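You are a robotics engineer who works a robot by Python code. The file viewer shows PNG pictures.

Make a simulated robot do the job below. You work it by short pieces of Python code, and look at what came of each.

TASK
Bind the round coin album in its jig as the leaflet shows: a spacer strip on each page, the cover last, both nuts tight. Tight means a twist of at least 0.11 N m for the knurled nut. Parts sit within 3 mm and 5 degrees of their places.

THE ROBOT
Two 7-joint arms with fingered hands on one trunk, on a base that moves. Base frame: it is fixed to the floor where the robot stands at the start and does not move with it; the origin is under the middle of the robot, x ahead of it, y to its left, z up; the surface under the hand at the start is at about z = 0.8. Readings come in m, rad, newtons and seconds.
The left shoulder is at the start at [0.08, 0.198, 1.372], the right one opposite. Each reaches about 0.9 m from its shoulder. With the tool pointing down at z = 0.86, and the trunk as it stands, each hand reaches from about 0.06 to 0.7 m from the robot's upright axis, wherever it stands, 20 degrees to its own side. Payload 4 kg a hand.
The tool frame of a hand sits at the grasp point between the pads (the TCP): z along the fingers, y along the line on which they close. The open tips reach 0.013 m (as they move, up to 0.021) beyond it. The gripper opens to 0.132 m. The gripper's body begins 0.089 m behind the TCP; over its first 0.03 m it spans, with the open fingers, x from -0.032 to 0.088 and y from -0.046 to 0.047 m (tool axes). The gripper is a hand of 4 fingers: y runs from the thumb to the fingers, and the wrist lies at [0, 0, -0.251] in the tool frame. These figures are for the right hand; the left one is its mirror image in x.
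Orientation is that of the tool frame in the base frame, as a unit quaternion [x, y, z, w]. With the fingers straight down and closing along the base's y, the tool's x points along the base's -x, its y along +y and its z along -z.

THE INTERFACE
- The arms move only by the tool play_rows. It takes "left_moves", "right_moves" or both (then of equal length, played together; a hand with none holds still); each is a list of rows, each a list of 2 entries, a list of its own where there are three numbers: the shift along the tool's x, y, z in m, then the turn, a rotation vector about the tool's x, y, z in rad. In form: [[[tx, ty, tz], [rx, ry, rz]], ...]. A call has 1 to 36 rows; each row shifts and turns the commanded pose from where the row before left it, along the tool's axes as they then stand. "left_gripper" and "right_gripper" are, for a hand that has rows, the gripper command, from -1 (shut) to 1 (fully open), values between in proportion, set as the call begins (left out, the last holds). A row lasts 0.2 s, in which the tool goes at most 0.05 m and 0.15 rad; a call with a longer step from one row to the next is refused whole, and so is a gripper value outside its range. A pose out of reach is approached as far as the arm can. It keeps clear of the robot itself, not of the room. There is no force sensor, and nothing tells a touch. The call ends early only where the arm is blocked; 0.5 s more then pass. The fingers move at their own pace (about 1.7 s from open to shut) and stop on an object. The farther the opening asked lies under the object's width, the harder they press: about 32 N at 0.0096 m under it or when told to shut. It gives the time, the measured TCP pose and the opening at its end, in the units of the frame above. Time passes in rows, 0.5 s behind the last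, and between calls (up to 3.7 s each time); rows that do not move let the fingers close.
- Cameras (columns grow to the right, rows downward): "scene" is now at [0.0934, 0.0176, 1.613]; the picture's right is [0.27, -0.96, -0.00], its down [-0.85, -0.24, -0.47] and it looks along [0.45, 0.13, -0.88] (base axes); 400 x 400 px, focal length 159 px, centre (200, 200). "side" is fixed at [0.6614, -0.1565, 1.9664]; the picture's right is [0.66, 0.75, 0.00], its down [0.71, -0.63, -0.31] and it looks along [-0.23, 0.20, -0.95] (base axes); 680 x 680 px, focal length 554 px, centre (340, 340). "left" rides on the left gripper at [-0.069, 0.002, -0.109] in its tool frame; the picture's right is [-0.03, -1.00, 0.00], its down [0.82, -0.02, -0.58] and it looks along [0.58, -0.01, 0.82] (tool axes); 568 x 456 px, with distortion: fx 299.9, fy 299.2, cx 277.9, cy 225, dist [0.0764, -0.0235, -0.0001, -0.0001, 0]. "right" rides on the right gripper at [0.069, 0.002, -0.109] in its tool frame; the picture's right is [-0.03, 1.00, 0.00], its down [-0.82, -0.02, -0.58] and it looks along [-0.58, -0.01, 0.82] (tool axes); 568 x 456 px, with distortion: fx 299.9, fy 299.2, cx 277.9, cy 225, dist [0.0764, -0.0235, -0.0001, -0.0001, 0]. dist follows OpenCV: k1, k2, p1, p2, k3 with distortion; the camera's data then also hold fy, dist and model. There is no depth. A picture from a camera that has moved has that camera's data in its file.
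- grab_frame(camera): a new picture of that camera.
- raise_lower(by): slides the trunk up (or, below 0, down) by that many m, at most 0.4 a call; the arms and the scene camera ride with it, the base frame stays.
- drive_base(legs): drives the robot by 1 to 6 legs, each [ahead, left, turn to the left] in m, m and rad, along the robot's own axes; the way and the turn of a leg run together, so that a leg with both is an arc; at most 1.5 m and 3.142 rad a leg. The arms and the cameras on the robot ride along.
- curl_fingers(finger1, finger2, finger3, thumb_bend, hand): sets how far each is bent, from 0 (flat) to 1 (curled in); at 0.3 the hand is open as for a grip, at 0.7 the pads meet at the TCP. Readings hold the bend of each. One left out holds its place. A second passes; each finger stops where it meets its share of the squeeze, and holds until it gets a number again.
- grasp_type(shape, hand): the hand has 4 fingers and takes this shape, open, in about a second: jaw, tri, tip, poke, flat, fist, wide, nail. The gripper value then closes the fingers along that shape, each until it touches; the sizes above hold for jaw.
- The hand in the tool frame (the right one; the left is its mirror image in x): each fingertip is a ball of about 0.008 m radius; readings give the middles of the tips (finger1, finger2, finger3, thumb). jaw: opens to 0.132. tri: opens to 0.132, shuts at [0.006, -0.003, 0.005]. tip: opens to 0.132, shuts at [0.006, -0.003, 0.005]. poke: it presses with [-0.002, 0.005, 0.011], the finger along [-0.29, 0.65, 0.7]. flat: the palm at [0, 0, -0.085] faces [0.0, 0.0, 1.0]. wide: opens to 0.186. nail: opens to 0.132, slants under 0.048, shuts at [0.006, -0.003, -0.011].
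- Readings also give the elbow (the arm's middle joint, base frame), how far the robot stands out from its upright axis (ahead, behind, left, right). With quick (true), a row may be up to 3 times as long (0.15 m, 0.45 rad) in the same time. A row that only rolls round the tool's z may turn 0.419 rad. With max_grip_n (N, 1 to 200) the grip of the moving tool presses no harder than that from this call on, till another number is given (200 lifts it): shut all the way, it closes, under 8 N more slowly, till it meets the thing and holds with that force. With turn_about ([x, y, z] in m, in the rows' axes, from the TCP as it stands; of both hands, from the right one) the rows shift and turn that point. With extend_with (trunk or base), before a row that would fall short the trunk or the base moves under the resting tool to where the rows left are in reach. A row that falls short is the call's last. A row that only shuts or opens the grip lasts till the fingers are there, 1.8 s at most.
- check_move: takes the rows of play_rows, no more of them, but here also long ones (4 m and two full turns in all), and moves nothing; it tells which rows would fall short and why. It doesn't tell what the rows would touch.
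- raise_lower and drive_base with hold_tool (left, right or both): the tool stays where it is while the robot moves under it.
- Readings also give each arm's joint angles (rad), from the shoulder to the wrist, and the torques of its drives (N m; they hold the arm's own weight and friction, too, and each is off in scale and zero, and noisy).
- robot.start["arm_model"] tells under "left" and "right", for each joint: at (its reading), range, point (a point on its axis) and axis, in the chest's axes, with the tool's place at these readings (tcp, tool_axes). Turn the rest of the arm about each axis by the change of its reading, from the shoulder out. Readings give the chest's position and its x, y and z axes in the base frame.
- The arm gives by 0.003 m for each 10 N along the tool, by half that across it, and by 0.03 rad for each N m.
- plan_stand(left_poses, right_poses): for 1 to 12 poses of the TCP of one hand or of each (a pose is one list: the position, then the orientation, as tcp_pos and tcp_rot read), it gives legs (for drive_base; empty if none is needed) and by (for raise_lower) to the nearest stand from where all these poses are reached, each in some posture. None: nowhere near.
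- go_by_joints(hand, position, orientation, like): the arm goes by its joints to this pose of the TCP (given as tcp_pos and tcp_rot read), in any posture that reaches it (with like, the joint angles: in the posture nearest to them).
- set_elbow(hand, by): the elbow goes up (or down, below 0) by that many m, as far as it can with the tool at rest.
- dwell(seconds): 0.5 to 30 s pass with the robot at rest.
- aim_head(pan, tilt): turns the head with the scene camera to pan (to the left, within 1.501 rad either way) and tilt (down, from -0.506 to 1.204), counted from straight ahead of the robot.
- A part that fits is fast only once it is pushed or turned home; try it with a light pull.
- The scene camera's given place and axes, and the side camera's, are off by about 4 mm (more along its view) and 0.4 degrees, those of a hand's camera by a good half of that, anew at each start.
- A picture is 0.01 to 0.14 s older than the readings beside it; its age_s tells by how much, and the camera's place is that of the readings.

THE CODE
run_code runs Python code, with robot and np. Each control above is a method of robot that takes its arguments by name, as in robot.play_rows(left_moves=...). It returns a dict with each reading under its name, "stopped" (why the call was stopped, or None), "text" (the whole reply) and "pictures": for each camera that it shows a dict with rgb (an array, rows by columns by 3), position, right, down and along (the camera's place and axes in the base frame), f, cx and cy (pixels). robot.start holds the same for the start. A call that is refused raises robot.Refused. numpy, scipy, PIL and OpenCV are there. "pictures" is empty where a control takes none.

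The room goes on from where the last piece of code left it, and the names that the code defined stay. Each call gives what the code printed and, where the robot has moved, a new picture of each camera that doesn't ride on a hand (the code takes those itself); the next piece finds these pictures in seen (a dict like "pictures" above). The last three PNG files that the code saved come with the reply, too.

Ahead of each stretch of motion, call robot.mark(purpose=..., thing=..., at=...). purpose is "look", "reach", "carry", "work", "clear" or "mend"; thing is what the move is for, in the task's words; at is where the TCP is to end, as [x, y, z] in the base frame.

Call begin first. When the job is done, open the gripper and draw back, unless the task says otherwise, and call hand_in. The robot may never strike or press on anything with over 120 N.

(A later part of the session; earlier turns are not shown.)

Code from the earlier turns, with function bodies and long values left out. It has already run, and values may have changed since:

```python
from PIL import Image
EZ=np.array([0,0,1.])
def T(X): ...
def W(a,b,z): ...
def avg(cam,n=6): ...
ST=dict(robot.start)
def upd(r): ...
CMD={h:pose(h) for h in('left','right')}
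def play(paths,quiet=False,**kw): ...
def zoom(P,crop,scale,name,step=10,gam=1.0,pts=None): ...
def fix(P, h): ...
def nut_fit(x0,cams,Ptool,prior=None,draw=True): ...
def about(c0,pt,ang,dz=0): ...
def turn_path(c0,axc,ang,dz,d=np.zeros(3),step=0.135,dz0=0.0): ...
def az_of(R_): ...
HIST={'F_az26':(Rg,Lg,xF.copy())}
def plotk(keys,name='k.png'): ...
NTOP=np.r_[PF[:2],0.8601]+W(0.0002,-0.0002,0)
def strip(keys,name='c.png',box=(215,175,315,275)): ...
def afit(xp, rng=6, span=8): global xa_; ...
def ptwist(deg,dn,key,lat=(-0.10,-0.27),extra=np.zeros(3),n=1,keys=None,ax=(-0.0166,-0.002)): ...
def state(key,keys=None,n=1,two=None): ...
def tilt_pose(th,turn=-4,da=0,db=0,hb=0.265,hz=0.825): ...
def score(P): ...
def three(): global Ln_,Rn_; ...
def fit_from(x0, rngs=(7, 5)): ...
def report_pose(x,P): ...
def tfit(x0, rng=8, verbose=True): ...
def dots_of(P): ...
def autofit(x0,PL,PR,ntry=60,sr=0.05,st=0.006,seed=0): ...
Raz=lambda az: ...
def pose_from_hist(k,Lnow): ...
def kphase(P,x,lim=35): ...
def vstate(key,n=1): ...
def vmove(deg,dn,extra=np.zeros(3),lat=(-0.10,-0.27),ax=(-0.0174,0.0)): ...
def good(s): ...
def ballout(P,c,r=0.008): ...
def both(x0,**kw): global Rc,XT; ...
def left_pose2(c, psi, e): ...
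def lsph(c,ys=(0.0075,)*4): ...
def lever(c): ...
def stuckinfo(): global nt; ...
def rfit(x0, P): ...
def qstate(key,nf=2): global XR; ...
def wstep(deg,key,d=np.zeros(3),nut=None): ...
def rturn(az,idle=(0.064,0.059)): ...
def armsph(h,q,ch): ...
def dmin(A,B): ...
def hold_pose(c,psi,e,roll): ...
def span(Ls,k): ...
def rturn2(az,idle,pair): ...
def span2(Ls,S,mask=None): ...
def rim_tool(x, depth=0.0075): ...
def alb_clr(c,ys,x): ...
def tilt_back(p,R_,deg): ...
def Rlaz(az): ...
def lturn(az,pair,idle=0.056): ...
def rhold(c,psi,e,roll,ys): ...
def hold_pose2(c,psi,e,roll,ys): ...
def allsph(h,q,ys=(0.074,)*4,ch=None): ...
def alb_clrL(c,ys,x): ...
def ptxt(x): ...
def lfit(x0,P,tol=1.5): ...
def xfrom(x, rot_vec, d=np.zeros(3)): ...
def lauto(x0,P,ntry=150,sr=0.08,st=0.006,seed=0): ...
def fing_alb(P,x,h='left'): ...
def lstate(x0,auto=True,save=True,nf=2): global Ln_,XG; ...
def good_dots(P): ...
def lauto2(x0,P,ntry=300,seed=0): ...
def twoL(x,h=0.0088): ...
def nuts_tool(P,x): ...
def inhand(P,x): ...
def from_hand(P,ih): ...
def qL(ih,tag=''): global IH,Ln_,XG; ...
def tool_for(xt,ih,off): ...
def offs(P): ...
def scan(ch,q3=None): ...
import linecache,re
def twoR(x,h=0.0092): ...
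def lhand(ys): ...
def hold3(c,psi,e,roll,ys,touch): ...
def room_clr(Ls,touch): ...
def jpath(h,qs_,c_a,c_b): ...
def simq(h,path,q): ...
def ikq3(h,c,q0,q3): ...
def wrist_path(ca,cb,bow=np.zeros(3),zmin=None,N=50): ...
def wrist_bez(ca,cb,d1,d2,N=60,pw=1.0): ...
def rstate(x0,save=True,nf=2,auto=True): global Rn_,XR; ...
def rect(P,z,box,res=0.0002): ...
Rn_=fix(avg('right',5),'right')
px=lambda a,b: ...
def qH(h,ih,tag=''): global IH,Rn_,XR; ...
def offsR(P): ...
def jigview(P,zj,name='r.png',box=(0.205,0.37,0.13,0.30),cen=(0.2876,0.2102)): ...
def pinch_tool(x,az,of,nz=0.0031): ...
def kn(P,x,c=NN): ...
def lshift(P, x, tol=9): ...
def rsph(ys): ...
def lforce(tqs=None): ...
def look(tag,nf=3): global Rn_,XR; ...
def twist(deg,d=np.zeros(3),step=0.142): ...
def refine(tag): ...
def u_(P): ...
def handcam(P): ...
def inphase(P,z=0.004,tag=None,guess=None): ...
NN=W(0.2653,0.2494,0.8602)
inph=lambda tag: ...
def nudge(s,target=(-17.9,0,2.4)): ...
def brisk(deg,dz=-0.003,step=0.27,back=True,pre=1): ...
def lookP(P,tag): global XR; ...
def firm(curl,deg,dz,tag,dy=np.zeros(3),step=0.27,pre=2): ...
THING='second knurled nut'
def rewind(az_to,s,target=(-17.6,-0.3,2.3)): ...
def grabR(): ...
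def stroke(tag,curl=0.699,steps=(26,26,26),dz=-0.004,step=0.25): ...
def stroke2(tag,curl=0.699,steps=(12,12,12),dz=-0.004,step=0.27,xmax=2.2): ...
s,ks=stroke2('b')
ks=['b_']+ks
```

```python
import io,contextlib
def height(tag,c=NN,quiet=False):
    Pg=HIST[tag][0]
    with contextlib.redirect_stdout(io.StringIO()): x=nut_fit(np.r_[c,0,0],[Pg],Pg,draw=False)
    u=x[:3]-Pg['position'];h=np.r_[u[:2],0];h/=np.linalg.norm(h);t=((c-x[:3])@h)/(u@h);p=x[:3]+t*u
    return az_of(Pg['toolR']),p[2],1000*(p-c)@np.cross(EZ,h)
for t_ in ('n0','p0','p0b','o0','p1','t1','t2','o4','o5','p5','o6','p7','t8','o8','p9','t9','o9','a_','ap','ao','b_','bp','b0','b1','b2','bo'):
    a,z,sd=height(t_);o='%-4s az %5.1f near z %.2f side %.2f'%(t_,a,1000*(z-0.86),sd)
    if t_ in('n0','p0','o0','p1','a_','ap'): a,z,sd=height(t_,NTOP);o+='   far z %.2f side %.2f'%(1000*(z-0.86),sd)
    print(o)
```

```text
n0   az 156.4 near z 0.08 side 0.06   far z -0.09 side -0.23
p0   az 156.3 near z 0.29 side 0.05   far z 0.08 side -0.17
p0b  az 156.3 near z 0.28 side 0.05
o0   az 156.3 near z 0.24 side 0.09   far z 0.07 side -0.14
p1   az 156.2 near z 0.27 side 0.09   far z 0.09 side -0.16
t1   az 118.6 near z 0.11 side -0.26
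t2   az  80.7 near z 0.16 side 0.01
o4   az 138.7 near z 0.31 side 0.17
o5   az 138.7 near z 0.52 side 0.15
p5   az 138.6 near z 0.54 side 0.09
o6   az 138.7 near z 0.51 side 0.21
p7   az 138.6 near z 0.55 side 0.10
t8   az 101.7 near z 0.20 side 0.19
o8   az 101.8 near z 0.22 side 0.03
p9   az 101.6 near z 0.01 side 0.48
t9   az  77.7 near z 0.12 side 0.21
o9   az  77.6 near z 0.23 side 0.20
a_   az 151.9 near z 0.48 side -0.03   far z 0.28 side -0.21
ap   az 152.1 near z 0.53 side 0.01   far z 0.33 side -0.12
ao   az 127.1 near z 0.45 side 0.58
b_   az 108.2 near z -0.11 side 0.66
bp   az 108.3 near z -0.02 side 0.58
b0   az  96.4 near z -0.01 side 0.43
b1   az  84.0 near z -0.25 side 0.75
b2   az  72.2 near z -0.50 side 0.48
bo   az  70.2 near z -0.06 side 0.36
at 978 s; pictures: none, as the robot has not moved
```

```python
for k,(P,L_,x) in HIST.items():
    if k=='n0': break
    print(k,'az %.0f'%az_of(P['toolR']),np.round(T(x[:3]),4).tolist(),np.round(1000*(x[:3]-P['toolp'])@P['toolR'],1).tolist(),end=' | ')
print()
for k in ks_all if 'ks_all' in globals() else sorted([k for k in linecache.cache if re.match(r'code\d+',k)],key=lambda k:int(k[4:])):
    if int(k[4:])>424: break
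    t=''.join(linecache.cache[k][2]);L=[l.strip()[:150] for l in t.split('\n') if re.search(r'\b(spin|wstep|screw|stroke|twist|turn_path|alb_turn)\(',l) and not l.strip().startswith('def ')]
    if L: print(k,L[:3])
```

```text
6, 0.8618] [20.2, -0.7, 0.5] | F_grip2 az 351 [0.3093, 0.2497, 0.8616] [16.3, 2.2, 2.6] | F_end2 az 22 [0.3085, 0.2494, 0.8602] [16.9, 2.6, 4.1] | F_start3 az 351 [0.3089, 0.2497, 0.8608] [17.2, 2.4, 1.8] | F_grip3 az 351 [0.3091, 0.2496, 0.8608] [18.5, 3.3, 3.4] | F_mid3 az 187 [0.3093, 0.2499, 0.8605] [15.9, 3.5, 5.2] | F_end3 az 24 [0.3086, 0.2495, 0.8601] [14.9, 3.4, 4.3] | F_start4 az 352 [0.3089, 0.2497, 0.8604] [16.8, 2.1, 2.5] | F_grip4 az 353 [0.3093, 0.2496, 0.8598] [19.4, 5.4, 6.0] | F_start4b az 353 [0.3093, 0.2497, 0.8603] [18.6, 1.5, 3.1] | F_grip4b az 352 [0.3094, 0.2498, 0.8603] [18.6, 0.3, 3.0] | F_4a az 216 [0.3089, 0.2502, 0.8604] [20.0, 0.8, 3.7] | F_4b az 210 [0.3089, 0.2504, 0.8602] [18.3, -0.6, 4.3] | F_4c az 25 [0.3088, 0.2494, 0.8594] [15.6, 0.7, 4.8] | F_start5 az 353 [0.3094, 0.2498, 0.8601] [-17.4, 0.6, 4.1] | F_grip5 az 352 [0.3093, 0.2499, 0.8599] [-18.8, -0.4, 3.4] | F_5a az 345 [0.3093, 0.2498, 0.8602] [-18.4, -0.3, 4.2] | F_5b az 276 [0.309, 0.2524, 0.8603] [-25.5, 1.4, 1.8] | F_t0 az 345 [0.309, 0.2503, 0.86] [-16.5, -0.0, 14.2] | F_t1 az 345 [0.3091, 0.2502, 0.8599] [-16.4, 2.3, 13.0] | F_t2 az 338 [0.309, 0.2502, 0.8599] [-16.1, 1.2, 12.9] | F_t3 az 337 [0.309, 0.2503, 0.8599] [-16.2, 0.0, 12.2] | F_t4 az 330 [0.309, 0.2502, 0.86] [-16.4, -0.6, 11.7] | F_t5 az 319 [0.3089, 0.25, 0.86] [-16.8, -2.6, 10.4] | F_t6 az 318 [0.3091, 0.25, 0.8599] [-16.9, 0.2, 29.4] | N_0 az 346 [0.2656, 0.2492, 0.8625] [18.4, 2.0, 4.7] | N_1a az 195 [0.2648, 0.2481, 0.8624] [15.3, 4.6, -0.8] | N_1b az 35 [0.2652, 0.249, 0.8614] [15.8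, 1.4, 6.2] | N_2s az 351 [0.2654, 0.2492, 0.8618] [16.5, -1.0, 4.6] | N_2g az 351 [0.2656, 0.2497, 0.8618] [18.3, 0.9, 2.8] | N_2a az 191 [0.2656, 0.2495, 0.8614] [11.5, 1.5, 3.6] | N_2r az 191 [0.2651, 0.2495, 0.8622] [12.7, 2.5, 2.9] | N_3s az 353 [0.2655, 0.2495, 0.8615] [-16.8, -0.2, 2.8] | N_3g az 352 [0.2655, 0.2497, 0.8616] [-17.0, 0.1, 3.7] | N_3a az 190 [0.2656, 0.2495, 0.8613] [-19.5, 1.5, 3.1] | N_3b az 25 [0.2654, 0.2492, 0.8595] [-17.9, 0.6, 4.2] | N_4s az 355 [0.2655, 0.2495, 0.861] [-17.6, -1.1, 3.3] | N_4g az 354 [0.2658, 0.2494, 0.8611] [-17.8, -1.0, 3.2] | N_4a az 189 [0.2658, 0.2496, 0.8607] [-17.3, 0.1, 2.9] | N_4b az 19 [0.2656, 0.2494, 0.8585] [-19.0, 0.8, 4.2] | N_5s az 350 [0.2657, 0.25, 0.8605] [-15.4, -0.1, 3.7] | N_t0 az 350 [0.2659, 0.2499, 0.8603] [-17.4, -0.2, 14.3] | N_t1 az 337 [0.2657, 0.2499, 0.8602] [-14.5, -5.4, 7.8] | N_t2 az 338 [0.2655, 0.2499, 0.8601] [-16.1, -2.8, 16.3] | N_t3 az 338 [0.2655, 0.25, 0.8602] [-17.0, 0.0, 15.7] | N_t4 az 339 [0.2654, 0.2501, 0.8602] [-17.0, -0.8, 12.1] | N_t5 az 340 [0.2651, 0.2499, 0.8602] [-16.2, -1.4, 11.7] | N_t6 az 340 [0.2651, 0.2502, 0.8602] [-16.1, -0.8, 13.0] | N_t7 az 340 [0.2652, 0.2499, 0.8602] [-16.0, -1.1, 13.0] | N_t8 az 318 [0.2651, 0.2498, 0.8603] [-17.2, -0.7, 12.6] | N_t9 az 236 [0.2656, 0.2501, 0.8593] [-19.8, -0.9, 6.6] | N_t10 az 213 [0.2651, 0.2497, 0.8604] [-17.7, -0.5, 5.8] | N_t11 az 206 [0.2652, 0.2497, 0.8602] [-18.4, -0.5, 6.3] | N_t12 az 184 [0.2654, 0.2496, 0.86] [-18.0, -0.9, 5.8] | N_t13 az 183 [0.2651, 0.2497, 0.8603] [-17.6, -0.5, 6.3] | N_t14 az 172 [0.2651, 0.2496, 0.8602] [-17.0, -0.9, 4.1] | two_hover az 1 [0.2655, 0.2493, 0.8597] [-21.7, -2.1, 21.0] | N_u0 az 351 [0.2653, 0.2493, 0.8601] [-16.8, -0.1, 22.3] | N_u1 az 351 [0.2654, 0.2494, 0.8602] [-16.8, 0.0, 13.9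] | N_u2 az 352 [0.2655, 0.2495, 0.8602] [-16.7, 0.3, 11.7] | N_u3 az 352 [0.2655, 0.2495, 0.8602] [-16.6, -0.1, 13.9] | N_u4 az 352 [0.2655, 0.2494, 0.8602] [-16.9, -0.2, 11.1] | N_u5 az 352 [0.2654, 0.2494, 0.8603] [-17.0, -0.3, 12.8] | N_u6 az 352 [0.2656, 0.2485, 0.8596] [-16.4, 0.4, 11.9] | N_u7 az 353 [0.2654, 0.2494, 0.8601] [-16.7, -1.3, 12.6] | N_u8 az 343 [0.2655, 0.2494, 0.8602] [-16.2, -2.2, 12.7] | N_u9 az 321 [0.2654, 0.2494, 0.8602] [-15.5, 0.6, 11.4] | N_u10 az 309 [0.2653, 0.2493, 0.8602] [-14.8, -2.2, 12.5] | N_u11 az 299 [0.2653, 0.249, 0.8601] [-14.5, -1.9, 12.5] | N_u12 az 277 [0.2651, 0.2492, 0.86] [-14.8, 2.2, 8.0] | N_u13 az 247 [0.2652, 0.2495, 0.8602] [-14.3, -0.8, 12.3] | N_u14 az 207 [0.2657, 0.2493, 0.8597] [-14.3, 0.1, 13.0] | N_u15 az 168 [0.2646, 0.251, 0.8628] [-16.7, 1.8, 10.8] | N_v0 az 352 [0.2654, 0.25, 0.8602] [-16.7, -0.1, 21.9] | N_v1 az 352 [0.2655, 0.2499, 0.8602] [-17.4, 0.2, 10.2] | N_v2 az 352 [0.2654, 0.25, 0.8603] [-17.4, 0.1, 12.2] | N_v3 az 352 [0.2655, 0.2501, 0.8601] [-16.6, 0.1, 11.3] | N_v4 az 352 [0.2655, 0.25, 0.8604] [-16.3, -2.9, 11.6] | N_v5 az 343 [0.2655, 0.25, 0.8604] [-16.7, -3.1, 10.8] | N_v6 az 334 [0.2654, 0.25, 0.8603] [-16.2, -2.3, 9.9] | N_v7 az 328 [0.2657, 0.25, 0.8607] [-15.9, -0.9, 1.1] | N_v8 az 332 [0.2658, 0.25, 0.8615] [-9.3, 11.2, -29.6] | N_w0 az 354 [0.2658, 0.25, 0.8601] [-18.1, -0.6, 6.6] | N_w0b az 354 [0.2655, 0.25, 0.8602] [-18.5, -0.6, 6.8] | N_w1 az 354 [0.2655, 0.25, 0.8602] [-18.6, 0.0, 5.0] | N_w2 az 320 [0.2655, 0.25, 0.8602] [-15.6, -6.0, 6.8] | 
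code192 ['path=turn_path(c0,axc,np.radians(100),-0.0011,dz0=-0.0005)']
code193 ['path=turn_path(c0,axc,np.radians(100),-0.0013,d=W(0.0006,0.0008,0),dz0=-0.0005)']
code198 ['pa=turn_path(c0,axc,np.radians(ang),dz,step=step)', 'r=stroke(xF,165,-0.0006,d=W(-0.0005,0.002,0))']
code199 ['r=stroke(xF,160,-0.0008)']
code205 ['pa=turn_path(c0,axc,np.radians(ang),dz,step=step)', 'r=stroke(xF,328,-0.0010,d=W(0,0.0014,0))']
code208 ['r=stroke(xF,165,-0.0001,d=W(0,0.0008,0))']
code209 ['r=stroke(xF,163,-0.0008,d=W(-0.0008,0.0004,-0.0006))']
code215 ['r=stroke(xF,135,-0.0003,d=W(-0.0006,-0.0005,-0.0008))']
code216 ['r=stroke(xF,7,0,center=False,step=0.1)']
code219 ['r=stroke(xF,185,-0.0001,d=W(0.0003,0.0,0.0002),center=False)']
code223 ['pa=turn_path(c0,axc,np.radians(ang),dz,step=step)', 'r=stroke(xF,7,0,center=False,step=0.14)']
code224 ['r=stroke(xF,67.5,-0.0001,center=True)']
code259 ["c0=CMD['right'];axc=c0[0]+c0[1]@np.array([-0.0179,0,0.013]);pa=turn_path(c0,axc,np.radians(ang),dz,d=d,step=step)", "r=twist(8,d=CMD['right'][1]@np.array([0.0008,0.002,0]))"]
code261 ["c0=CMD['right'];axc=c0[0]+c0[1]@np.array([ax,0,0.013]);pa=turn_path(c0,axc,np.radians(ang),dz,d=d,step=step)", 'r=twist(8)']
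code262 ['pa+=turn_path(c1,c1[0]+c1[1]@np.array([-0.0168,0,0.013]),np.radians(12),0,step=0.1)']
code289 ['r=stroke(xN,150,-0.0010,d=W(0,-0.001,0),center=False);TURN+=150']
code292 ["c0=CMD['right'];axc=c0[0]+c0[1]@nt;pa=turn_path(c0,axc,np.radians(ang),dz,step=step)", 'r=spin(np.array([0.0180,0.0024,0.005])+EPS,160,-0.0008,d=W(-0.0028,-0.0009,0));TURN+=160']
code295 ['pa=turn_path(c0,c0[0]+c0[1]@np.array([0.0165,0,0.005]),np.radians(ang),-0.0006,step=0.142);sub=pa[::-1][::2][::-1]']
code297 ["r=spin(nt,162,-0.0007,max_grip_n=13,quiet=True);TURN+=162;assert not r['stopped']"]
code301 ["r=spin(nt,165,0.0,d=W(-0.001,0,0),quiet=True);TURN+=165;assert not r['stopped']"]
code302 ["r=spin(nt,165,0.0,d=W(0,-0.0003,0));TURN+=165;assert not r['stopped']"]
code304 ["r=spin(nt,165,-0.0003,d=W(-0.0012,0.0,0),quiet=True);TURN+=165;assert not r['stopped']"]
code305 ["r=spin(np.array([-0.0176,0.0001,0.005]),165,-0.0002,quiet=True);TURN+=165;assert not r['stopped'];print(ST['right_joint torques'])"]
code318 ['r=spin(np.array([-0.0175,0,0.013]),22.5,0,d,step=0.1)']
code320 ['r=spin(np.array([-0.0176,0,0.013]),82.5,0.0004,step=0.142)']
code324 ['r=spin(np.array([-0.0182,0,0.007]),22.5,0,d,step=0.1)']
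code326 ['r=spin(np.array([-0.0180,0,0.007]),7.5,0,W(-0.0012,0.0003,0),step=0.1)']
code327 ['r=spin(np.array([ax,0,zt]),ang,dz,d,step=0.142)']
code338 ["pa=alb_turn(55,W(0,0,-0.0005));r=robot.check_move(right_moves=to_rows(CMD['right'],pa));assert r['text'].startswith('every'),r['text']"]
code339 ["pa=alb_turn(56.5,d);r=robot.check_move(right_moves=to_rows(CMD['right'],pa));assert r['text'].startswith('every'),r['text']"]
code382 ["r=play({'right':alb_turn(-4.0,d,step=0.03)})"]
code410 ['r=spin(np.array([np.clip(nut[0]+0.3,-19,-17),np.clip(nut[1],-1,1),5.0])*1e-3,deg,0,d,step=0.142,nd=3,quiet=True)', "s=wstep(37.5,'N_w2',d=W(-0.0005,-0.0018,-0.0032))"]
at 978 s; pictures: none, as the robot has not moved
```

```python
def tri(tags,c=NN):
    A=[];b=[]
    for t_ in tags:
        Pg=HIST[t_][0]
        with contextlib.redirect_stdout(io.StringIO()): x=nut_fit(np.r_[c,0,0],[Pg],Pg,draw=False)
        u=x[:3]-Pg['position'];u/=np.linalg.norm(u);M=np.eye(3)-np.outer(u,u);A.append(M);b.append(M@x[:3])
    A=np.vstack(A);b=np.concatenate(b);p=np.linalg.lstsq(A,b,rcond=None)[0];print(tags,np.round(1000*(T(p)-[*T(c)[:2],0.86]),2),'res %.2f'%(1000*np.abs(A@p-b).max()))
for tg in (('p1','t2'),('o0','t2'),('o6','o8'),('p7','t8'),('a_','o9'),('a_','t9'),('ap','o9'),('ao','bo'),('ao','b2'),('b_','bo')): tri(tg)
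Ln_=fix(avg('left',4),'left');zoom(Ln_,(40,110,220,240),6,'l.png',gam=0.7)
S=avg('side',6);Image.fromarray(S['rgb'][150:390,385:515]).resize((780,1440),Image.LANCZOS).rotate(90,expand=True).save('s.png')
```

```text
('p1', 't2') [0.03 0.09 0.29] res 0.00
('o0', 't2') [0.02 0.09 0.27] res 0.00
('o6', 'o8') [-0.01  0.32  0.71] res 0.04
('p7', 't8') [ 0.22 -0.06  0.19] res 0.05
('a_', 'o9') [ 0.19 -0.13  0.17] res 0.02
('a_', 't9') [ 0.21 -0.13  0.1 ] res 0.04
('ap', 'o9') [ 0.2  -0.09  0.22] res 0.02
('ao', 'bo') [0.49 0.28 0.44] res 0.03
('ao', 'b2') [0.61 0.18 0.11] res 0.04
('b_', 'bo') [0.53 0.41 0.45] res 0.10
at 978 s; pictures: l.png, s.png
```

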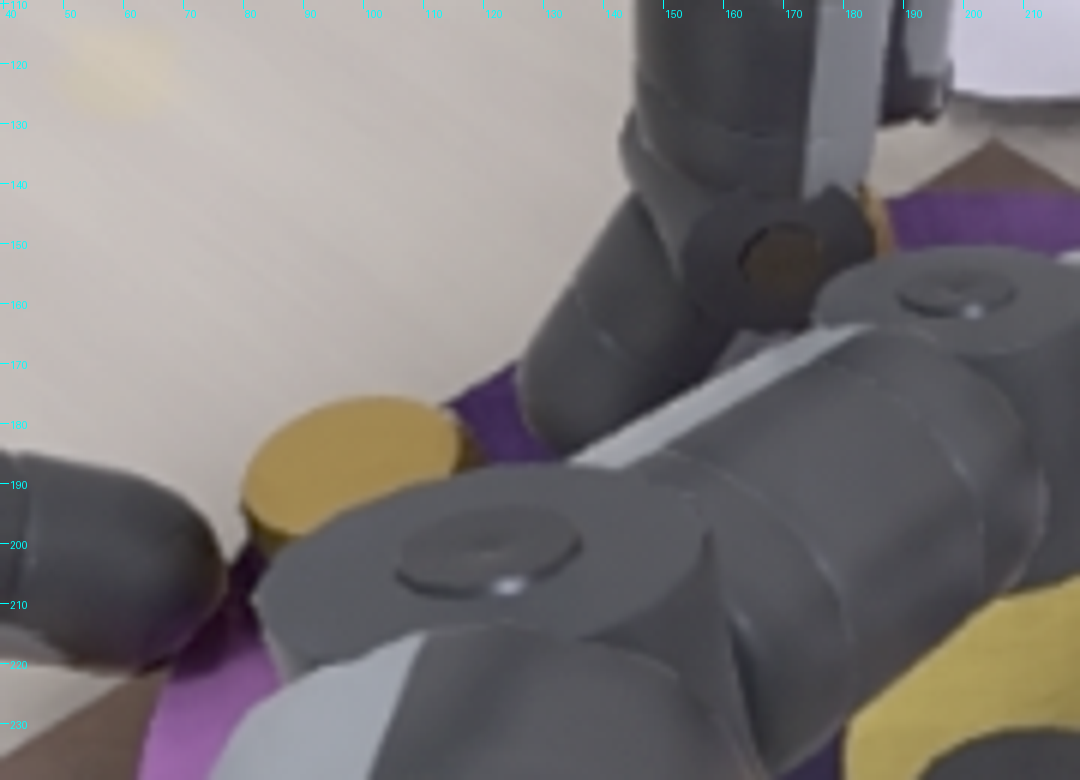

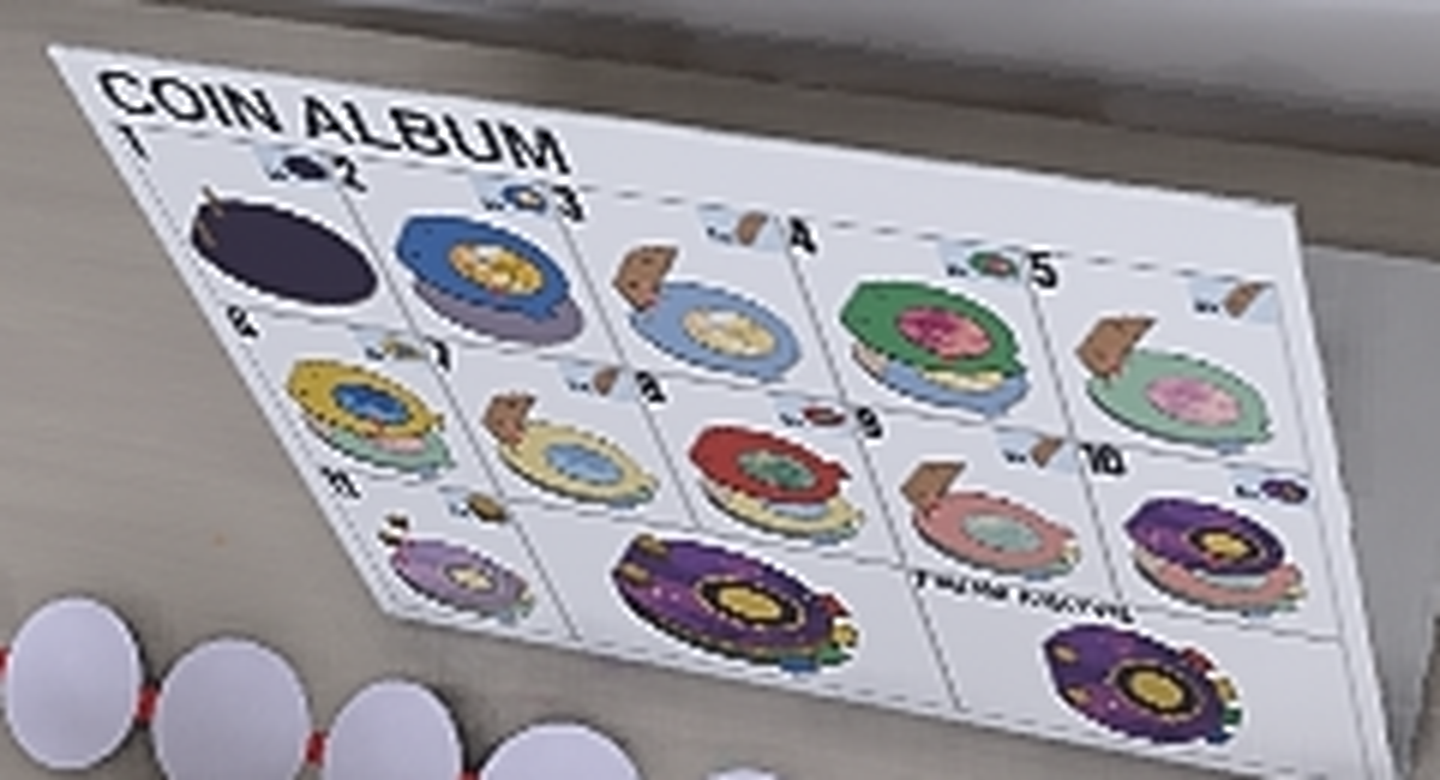

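```python
def stroke3(tag,curl=0.699,steps=(34,12),dz=-0.004,step=0.3):
    robot.mark(purpose='work',thing=THING,at=[float(v) for v in CMD['right'][0]])
    r=upd(robot.curl_fingers(finger2=curl,finger3=curl,hand='right'));Ps=[(tag+'p',grabR(),list(ST['right_joint torques']),np.array(ST['right_fingertips']),ST['time'])];down=0
    for k,deg in enumerate(steps):
        c0=CMD['right'];axc=c0[0]+c0[1]@np.array([-0.0179,0,0.005]);n=int(np.ceil(np.radians(abs(deg))/step));z=dz if k==0 else 0;down+=z
        pa=[(c0[0]+EZ*z*(i+1)/2,c0[1]) for i in range(2 if k==0 else 0)]+[about(c0,axc,np.radians(deg)*(i+1)/n,z) for i in range(n)]
        r=play({'right':pa},quiet=True,quick=True)
        if r['stopped']: break
        tq_=np.array(ST['right_joint torques']);Ps.append((tag+str(k),grabR(),list(tq_),np.array(ST['right_fingertips']),ST['time']))
        if np.hypot(tq_[4]-0.15,tq_[5])>1.2: print('side load, stopping');break
    c0=CMD['right'];r=play({'right':[(c0[0]-EZ*down,c0[1])]},quiet=True)
    r=upd(robot.curl_fingers(finger2=0.635,finger3=0.635,hand='right'))
    for key,P,tq_,ft,t in Ps: lookP(P,key);print('      t',t,np.round(tq_,2).tolist(),np.round(1000*ft[1:3],1).tolist())
    s=look(tag+'o',4);refine(tag+'o');return s,[p[0] for p in Ps]+[tag+'o']
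def prep(tag,az,s):
    rewind(az,s,(-17.6,0.2,2.3));s=look(tag,4);refine(tag)
    if abs(s['nut'][0]+17.5)>0.9 or s['nut'][2]>3.0 or abs(s['nut'][1]+0.5)>1.1: nudge(s,(-17.5,-0.5,2.2))
    return s
NN=W(0.2656,0.2495,0.8601)
s=prep('c_',114,s)
s,ks=stroke3('c');ks=['c_']+ks;plotk([k+'r' for k in ks]);strip(ks)
```

```text
== c_ t 980.0 dots 11 az 112.2 nut [-16.5  -2.6   2.1] turn 1.0 normal [5. 5.] centre [-0.2  0.2 -0.6] | knurl album 9.1 hand 1.9 (0.034)
   tq [ 0.9  13.42 10.8   5.43  0.25  0.   -0.03] err [ 2.7 -1.2 -1.9] tips [[-18.3, 19.1, 5.1], [-18.8, -19.0, 5.3]] left J5 0.62
top [0.2656 0.2488 0.8597] tilt [-0.1  0.4] n [(30, 14)] rms 0.23 in tool [-0.0171 -0.0028  0.0025] [ 0.015  0.011 -1.   ]
    c_ shift [-0.19 -0.21 -0.17] album 7.6 hand 0.4 (0.028)
side load, stopping
-- cp dots 9 az 112.5 nut [-17.5  -0.1   7.5] turn 0.6 normal [1. 1.]
top [0.2656 0.2488 0.8596] tilt [-0.4 -1. ] n [(17, 14)] rms 0.20 in tool [-0.0181 -0.0004  0.0079] [-0.005 -0.001 -1.   ]
    cp shift [-0.19 -0.24 -0.15] album 9.9 hand 2.4 (0.042)
      t 983.0 [0.42, 8.37, 6.18, 3.07, 0.41, 0.22, -0.03] [[-17.7, 11.2, 6.4], [-18.2, -13.7, 6.3]]
-- c0 dots 10 az 77.4 nut [-24.3   0.3   3. ] turn 1.6 normal [1. 4.]
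top [0.2655 0.2488 0.8598] tilt [-0.1 -0.5] n [(32, 12)] rms 0.23 in tool [-0.025   0.0003  0.0033] [ 0.025  0.001 -1.   ]
    c0 shift [-0.25  0.05 -0.21] album 5.7 hand 3.2 (0.031)
      t 984.6 [1.7, 6.05, 5.07, 0.5, -0.11, -2.48, 0.03] [[-17.7, 11.2, 6.4], [-18.1, -12.1, 6.2]]
== co t 987.2 dots 10 az 76.1 nut [-18.5  -0.1   2.3] turn 2.9 normal [1. 6.] centre [ 0.8 -0.2 -1. ] | knurl album 5.2 hand 4.1 (0.040)
   tq [ 1.78 14.19 11.13  6.06 -0.19  0.07 -0.06] err [ 1.5 -2.3 -0.8] tips [[-17.5, 20.0, 4.4], [-17.6, -20.1, 4.6]] left J5 0.51
top [0.2655 0.2492 0.8601] tilt [ 0.2 -0.8] n [(37, 11)] rms 0.22 in tool [-0.0188 -0.0002  0.0024] [ 0.012  0.008 -1.   ]
    co shift [-0.18 -0.04 -0.15] album 5.0 hand 3.9 (0.041)
at 988 s; pictures: scene, side, k.png, c.png
```

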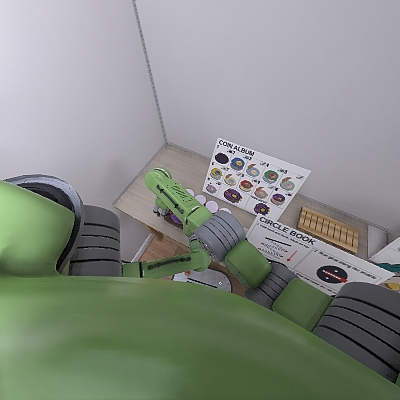

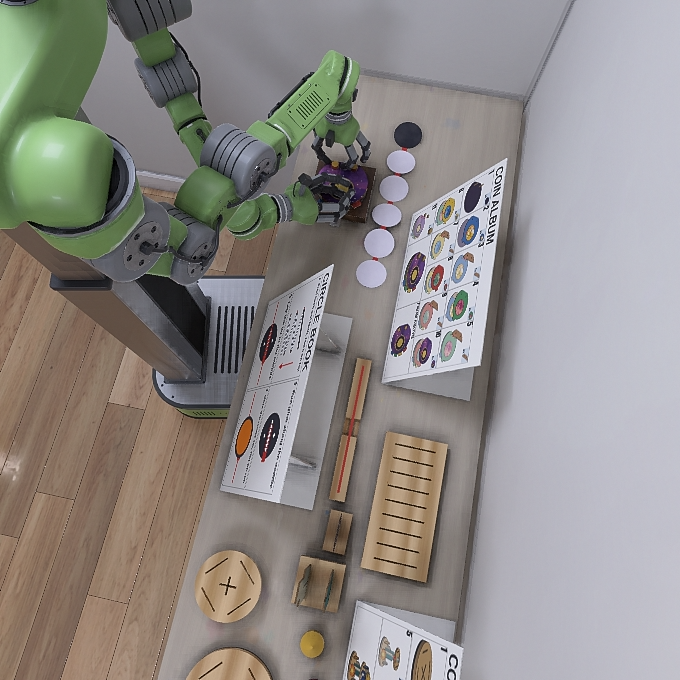

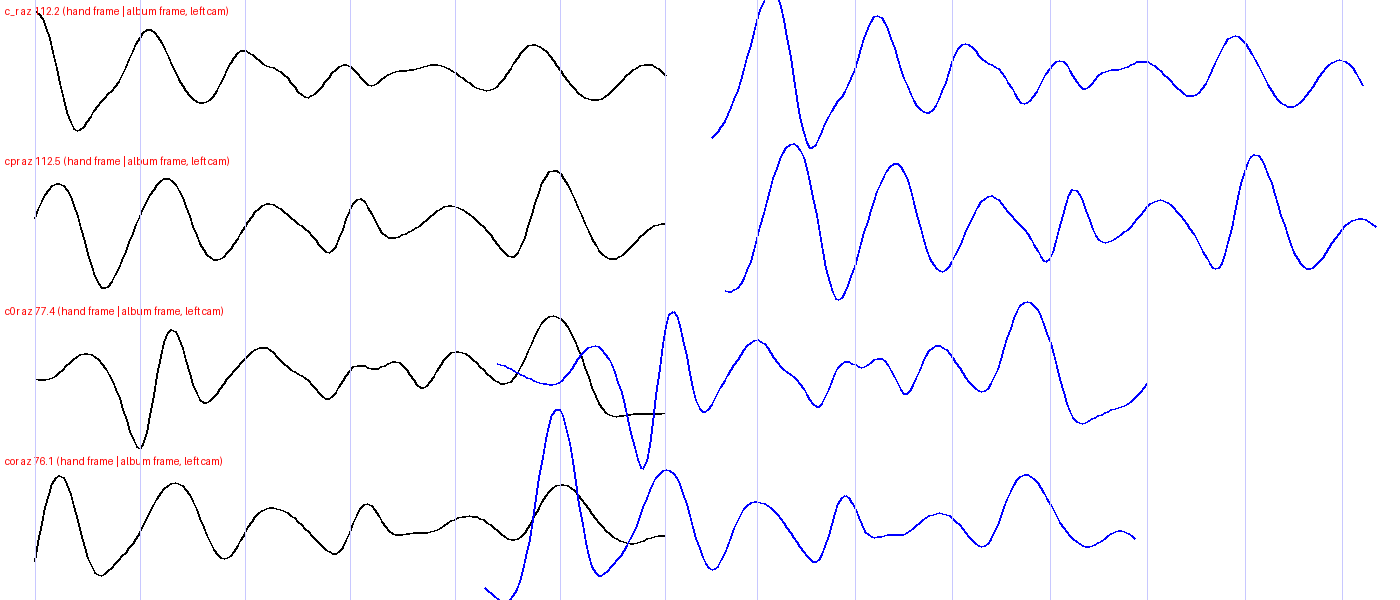

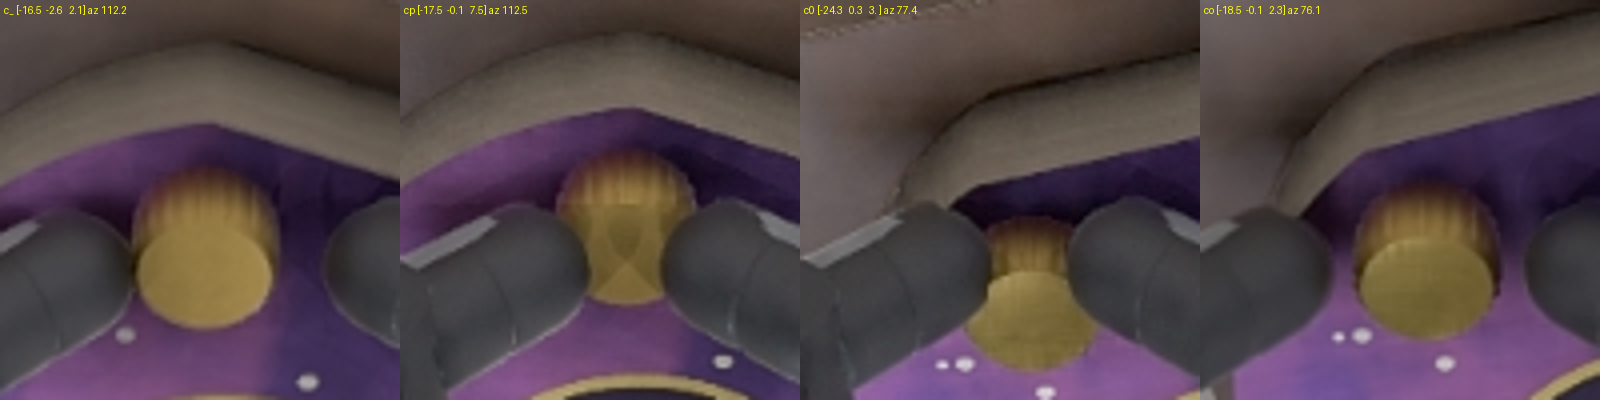

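```python
import inspect
from PIL import Image
s=look('z0',4);refine('z0')
Image.fromarray(np.clip(Rn_['rgb'],0,255).astype(np.uint8)).resize((1136,912),Image.LANCZOS).save('r.png')
Ps_=robot.grab_frame(camera='side')['pictures']['side'];Image.fromarray(Ps_['rgb']).resize((1360,1360),Image.LANCZOS).save('side.png')
Pl_=robot.grab_frame(camera='left')['pictures']['left'];Image.fromarray(Pl_['rgb']).resize((1136,912),Image.LANCZOS).save('l.png')
```

```text
== z0 t 987.2 dots 10 az 76.0 nut [-17.9   0.2   2.8] turn 3.0 normal [-1.  4.] centre [ 1.5 -0.8 -1.9] | knurl album 5.1 hand 4.1 (0.034)
   tq [ 1.78 14.19 11.13  6.06 -0.19  0.07 -0.06] err [ 1.5 -2.3 -0.8] tips [[-17.5, 20.0, 4.4], [-17.6, -20.1, 4.6]] left J5 0.51
top [0.2654 0.2489 0.8598] tilt [ 0.4 -0.4] n [(35, 14)] rms 0.27 in tool [-0.0186  0.0002  0.0031] [ 0.021  0.007 -1.   ]
    z0 shift [-0.24 -0.01 -0.2 ] album 5.1 hand 4.0 (0.035)
at 994 s; pictures: r.png, side.png, l.png
```

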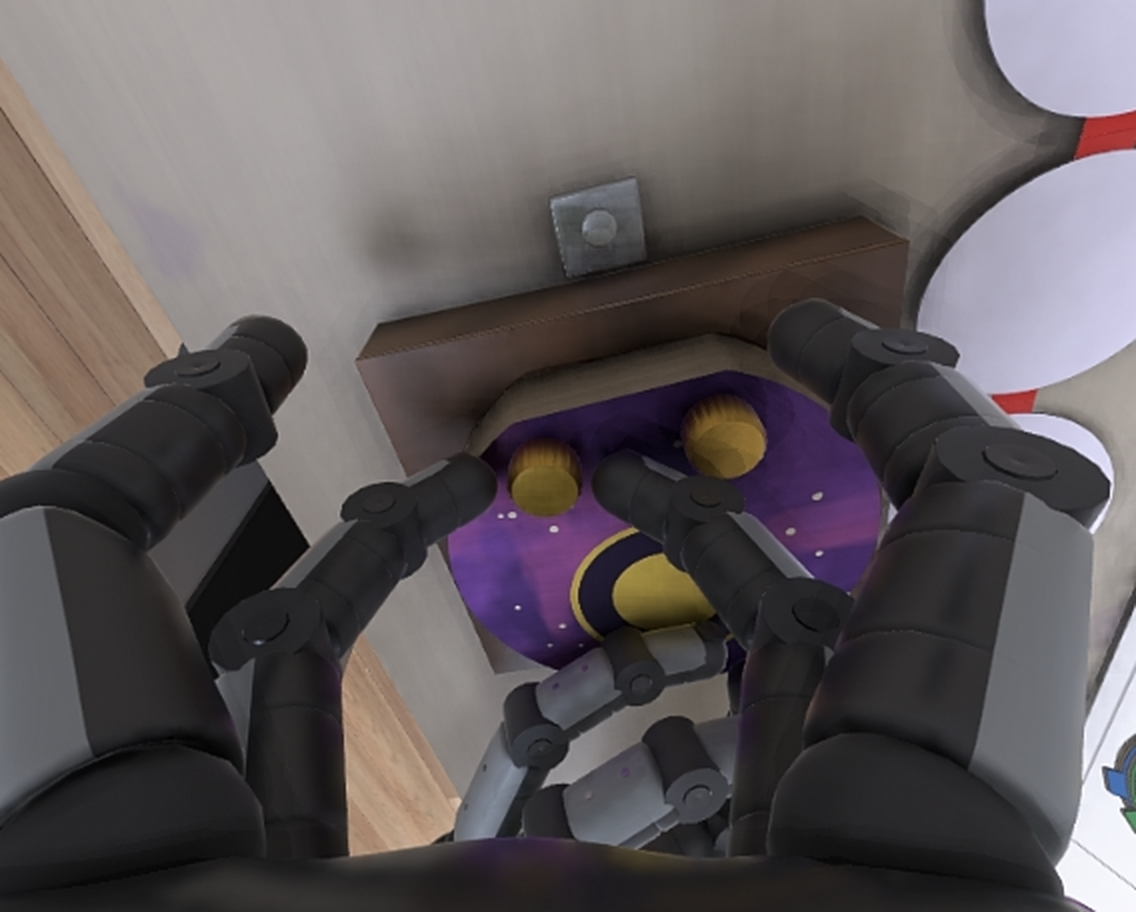

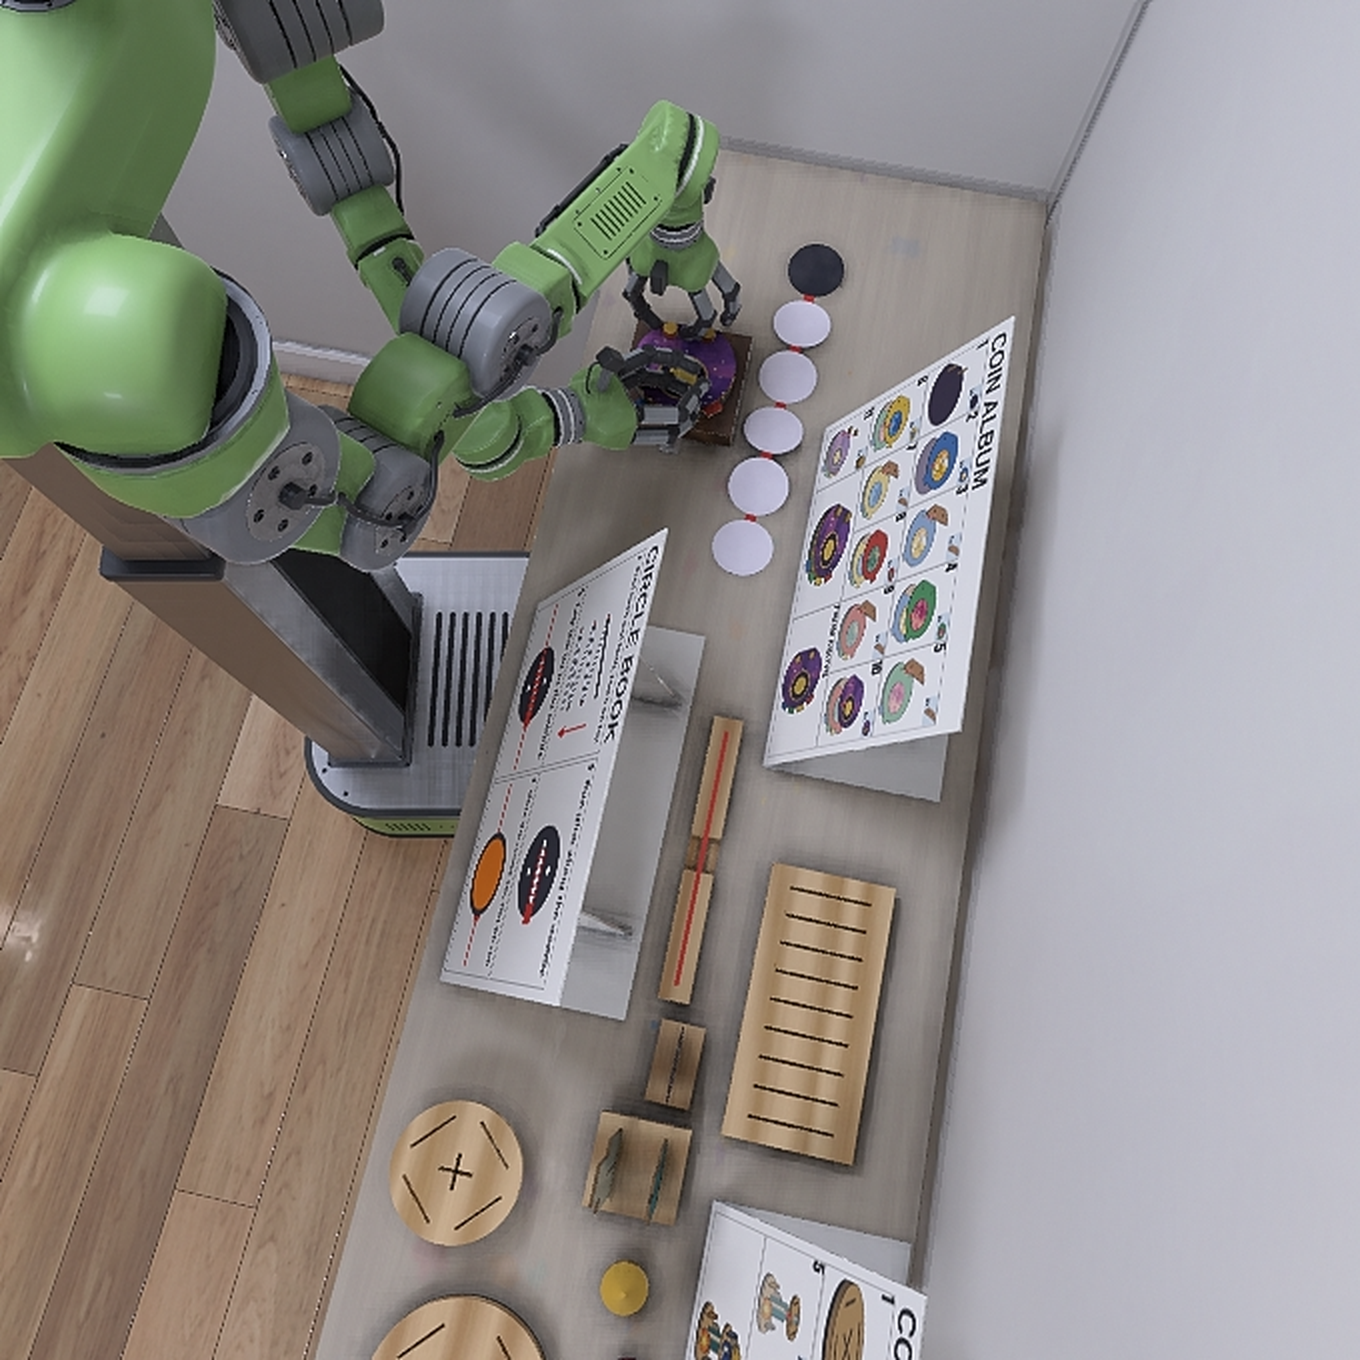

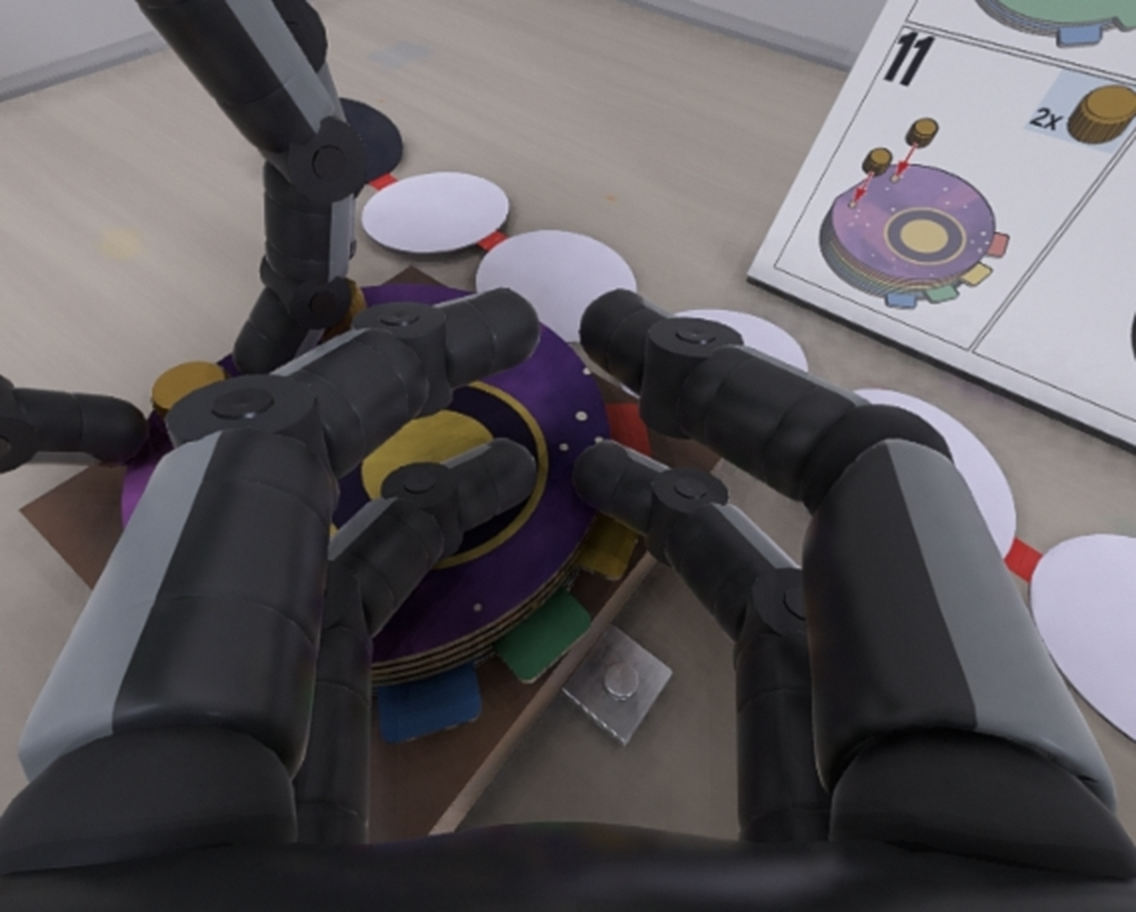

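```python
rewind(106,s,(-17.5,1.2,2.6));s=look('d_',4);refine('d_')
```

```text
== d_ t 996.1 dots 11 az 105.9 nut [-17.8   1.3   1.8] turn 2.9 normal [1. 4.] centre [-0.1 -0.5 -0.6] | knurl album 6.9 hand 6.0 (0.044)
   tq [ 1.3  13.31 10.82  6.05 -0.04 -0.16  0.01] err [ 0.4 -0.7 -1.5] tips [[-18.7, 18.6, 5.0], [-18.3, -19.7, 4.2]] left J5 0.58
top [0.2656 0.2485 0.8592] tilt [-0.5  0.3] n [(32, 15)] rms 0.23 in tool [-0.0188  0.001   0.0027] [ 0.02   0.002 -1.   ]
    d_ shift [-0.16 -0.25 -0.14] album 5.1 hand 4.2 (0.040)
at 997 s; pictures: scene, side
```

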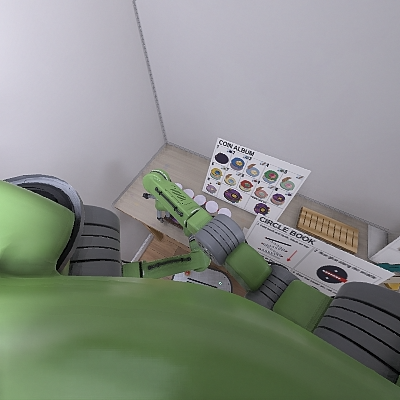

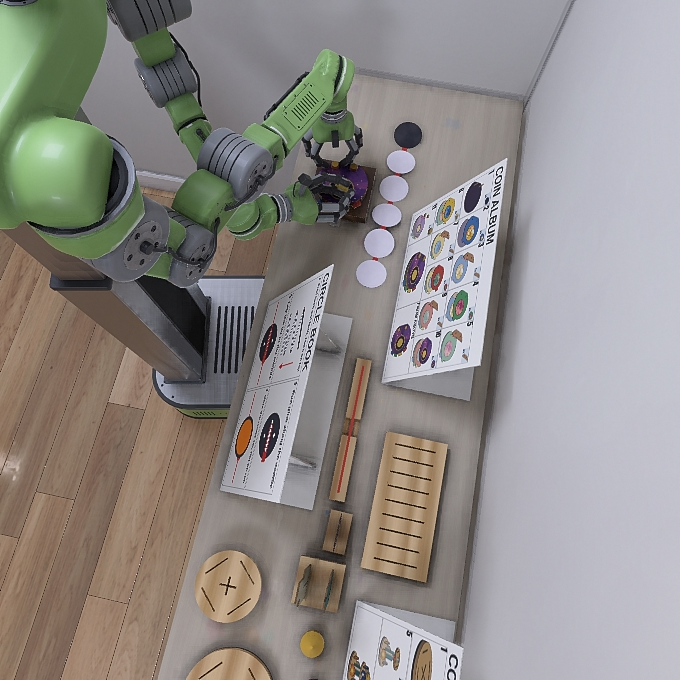

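```python
s,keys=stroke3('d',curl=0.699,steps=(11,11,11),dz=-0.004)
```

```text
side load, stopping
-- dp dots 9 az 105.9 nut [-21.7   0.4   8.3] turn 3.0 normal [2. 5.]
top [0.2656 0.2489 0.8599] tilt [ 0.5 -0.3] n [(21, 17)] rms 0.21 in tool [-0.0223  0.0002  0.0085] [ 0.009  0.023 -1.   ]
    dp shift [-0.26 -0.15 -0.22] album 4.2 hand 3.3 (0.030)
      t 998.3 [2.84, 6.33, 4.89, 1.74, -0.58, -0.94, 0.02] [[-17.8, 10.6, 4.4], [-18.2, -11.0, 4.9]]
-- d0 dots 10 az 95.1 nut [-24.2   0.1   2.2] turn 3.0 normal [1. 1.]
top [0.2656 0.2495 0.8603] tilt [ 0.4 -1. ] n [(28, 11)] rms 0.26 in tool [-0.0243  0.0001  0.0019] [ 0.006  0.014 -1.   ]
    d0 shift [-0.14  0.01 -0.12] album 9.0 hand 3.9 (0.039)
      t 999.7 [4.27, 6.19, 5.21, 1.29, -1.17, -2.32, -0.02] [[-18.8, 12.6, 6.4], [-17.0, -11.4, 5.1]]
== do t 1002.2 dots 10 az 94.8 nut [-17.5  -0.1   2.1] turn 3.2 normal [1. 1.] centre [-0.4  0.2 -0.6] | knurl album 10.6 hand 5.8 (0.049)
   tq [ 0.93 13.05 10.66  5.47  0.08  0.07 -0.03] err [ 2.6 -2.2 -1.7] tips [[-18.2, 20.0, 5.8], [-18.0, -19.7, 5.8]] left J5 0.49
top [0.2655 0.249  0.8598] tilt [ 0.1 -0.5] n [(38, 16)] rms 0.23 in tool [-0.018  -0.0002  0.0024] [ 0.007  0.01  -1.   ]
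    do shift [-0.16 -0.16 -0.13] album 9.5 hand 4.7 (0.046)
at 1004 s; pictures: scene, side
```

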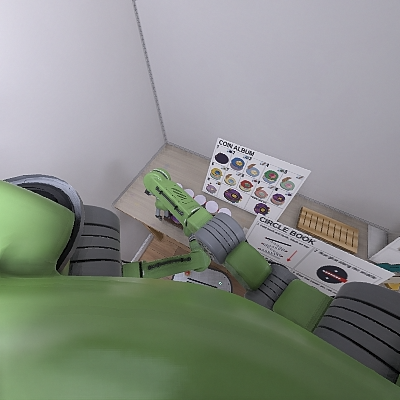

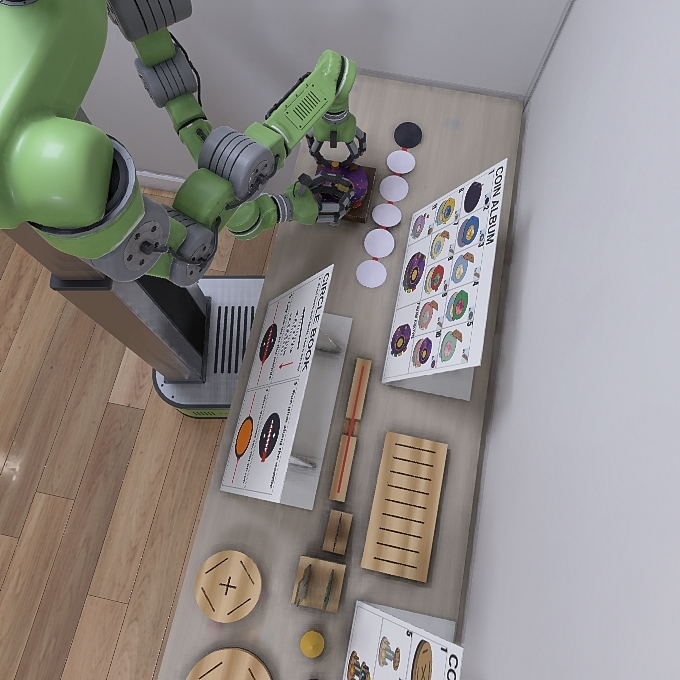

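```python
rewind(153,s,(-17.3,1.0,2.6));s=look('e_',4);refine('e_')
```

```text
== e_ t 1005.8 dots 13 az 153.0 nut [-17.7   0.2   2. ] turn 3.2 normal [0. 6.] centre [-0.5 -1.  -0.7] | knurl album 10.2 hand 7.2 (0.026)
   tq [ 1.7  14.37 11.88  6.44  0.02 -0.15 -0.03] err [ 2.1 -1.3 -1.7] tips [[-18.2, 19.8, 6.0], [-17.7, -20.3, 5.3]] left J5 0.54
top [0.2654 0.2491 0.8603] tilt [ 0.3 -0.5] n [(40, 18)] rms 0.15 in tool [-0.0177 -0.0002  0.0017] [ 0.001  0.004 -1.   ]
    e_ shift [-0.11 -0.39 -0.11] album 7.2 hand 4.2 (0.024)
at 1007 s; pictures: scene, side
```

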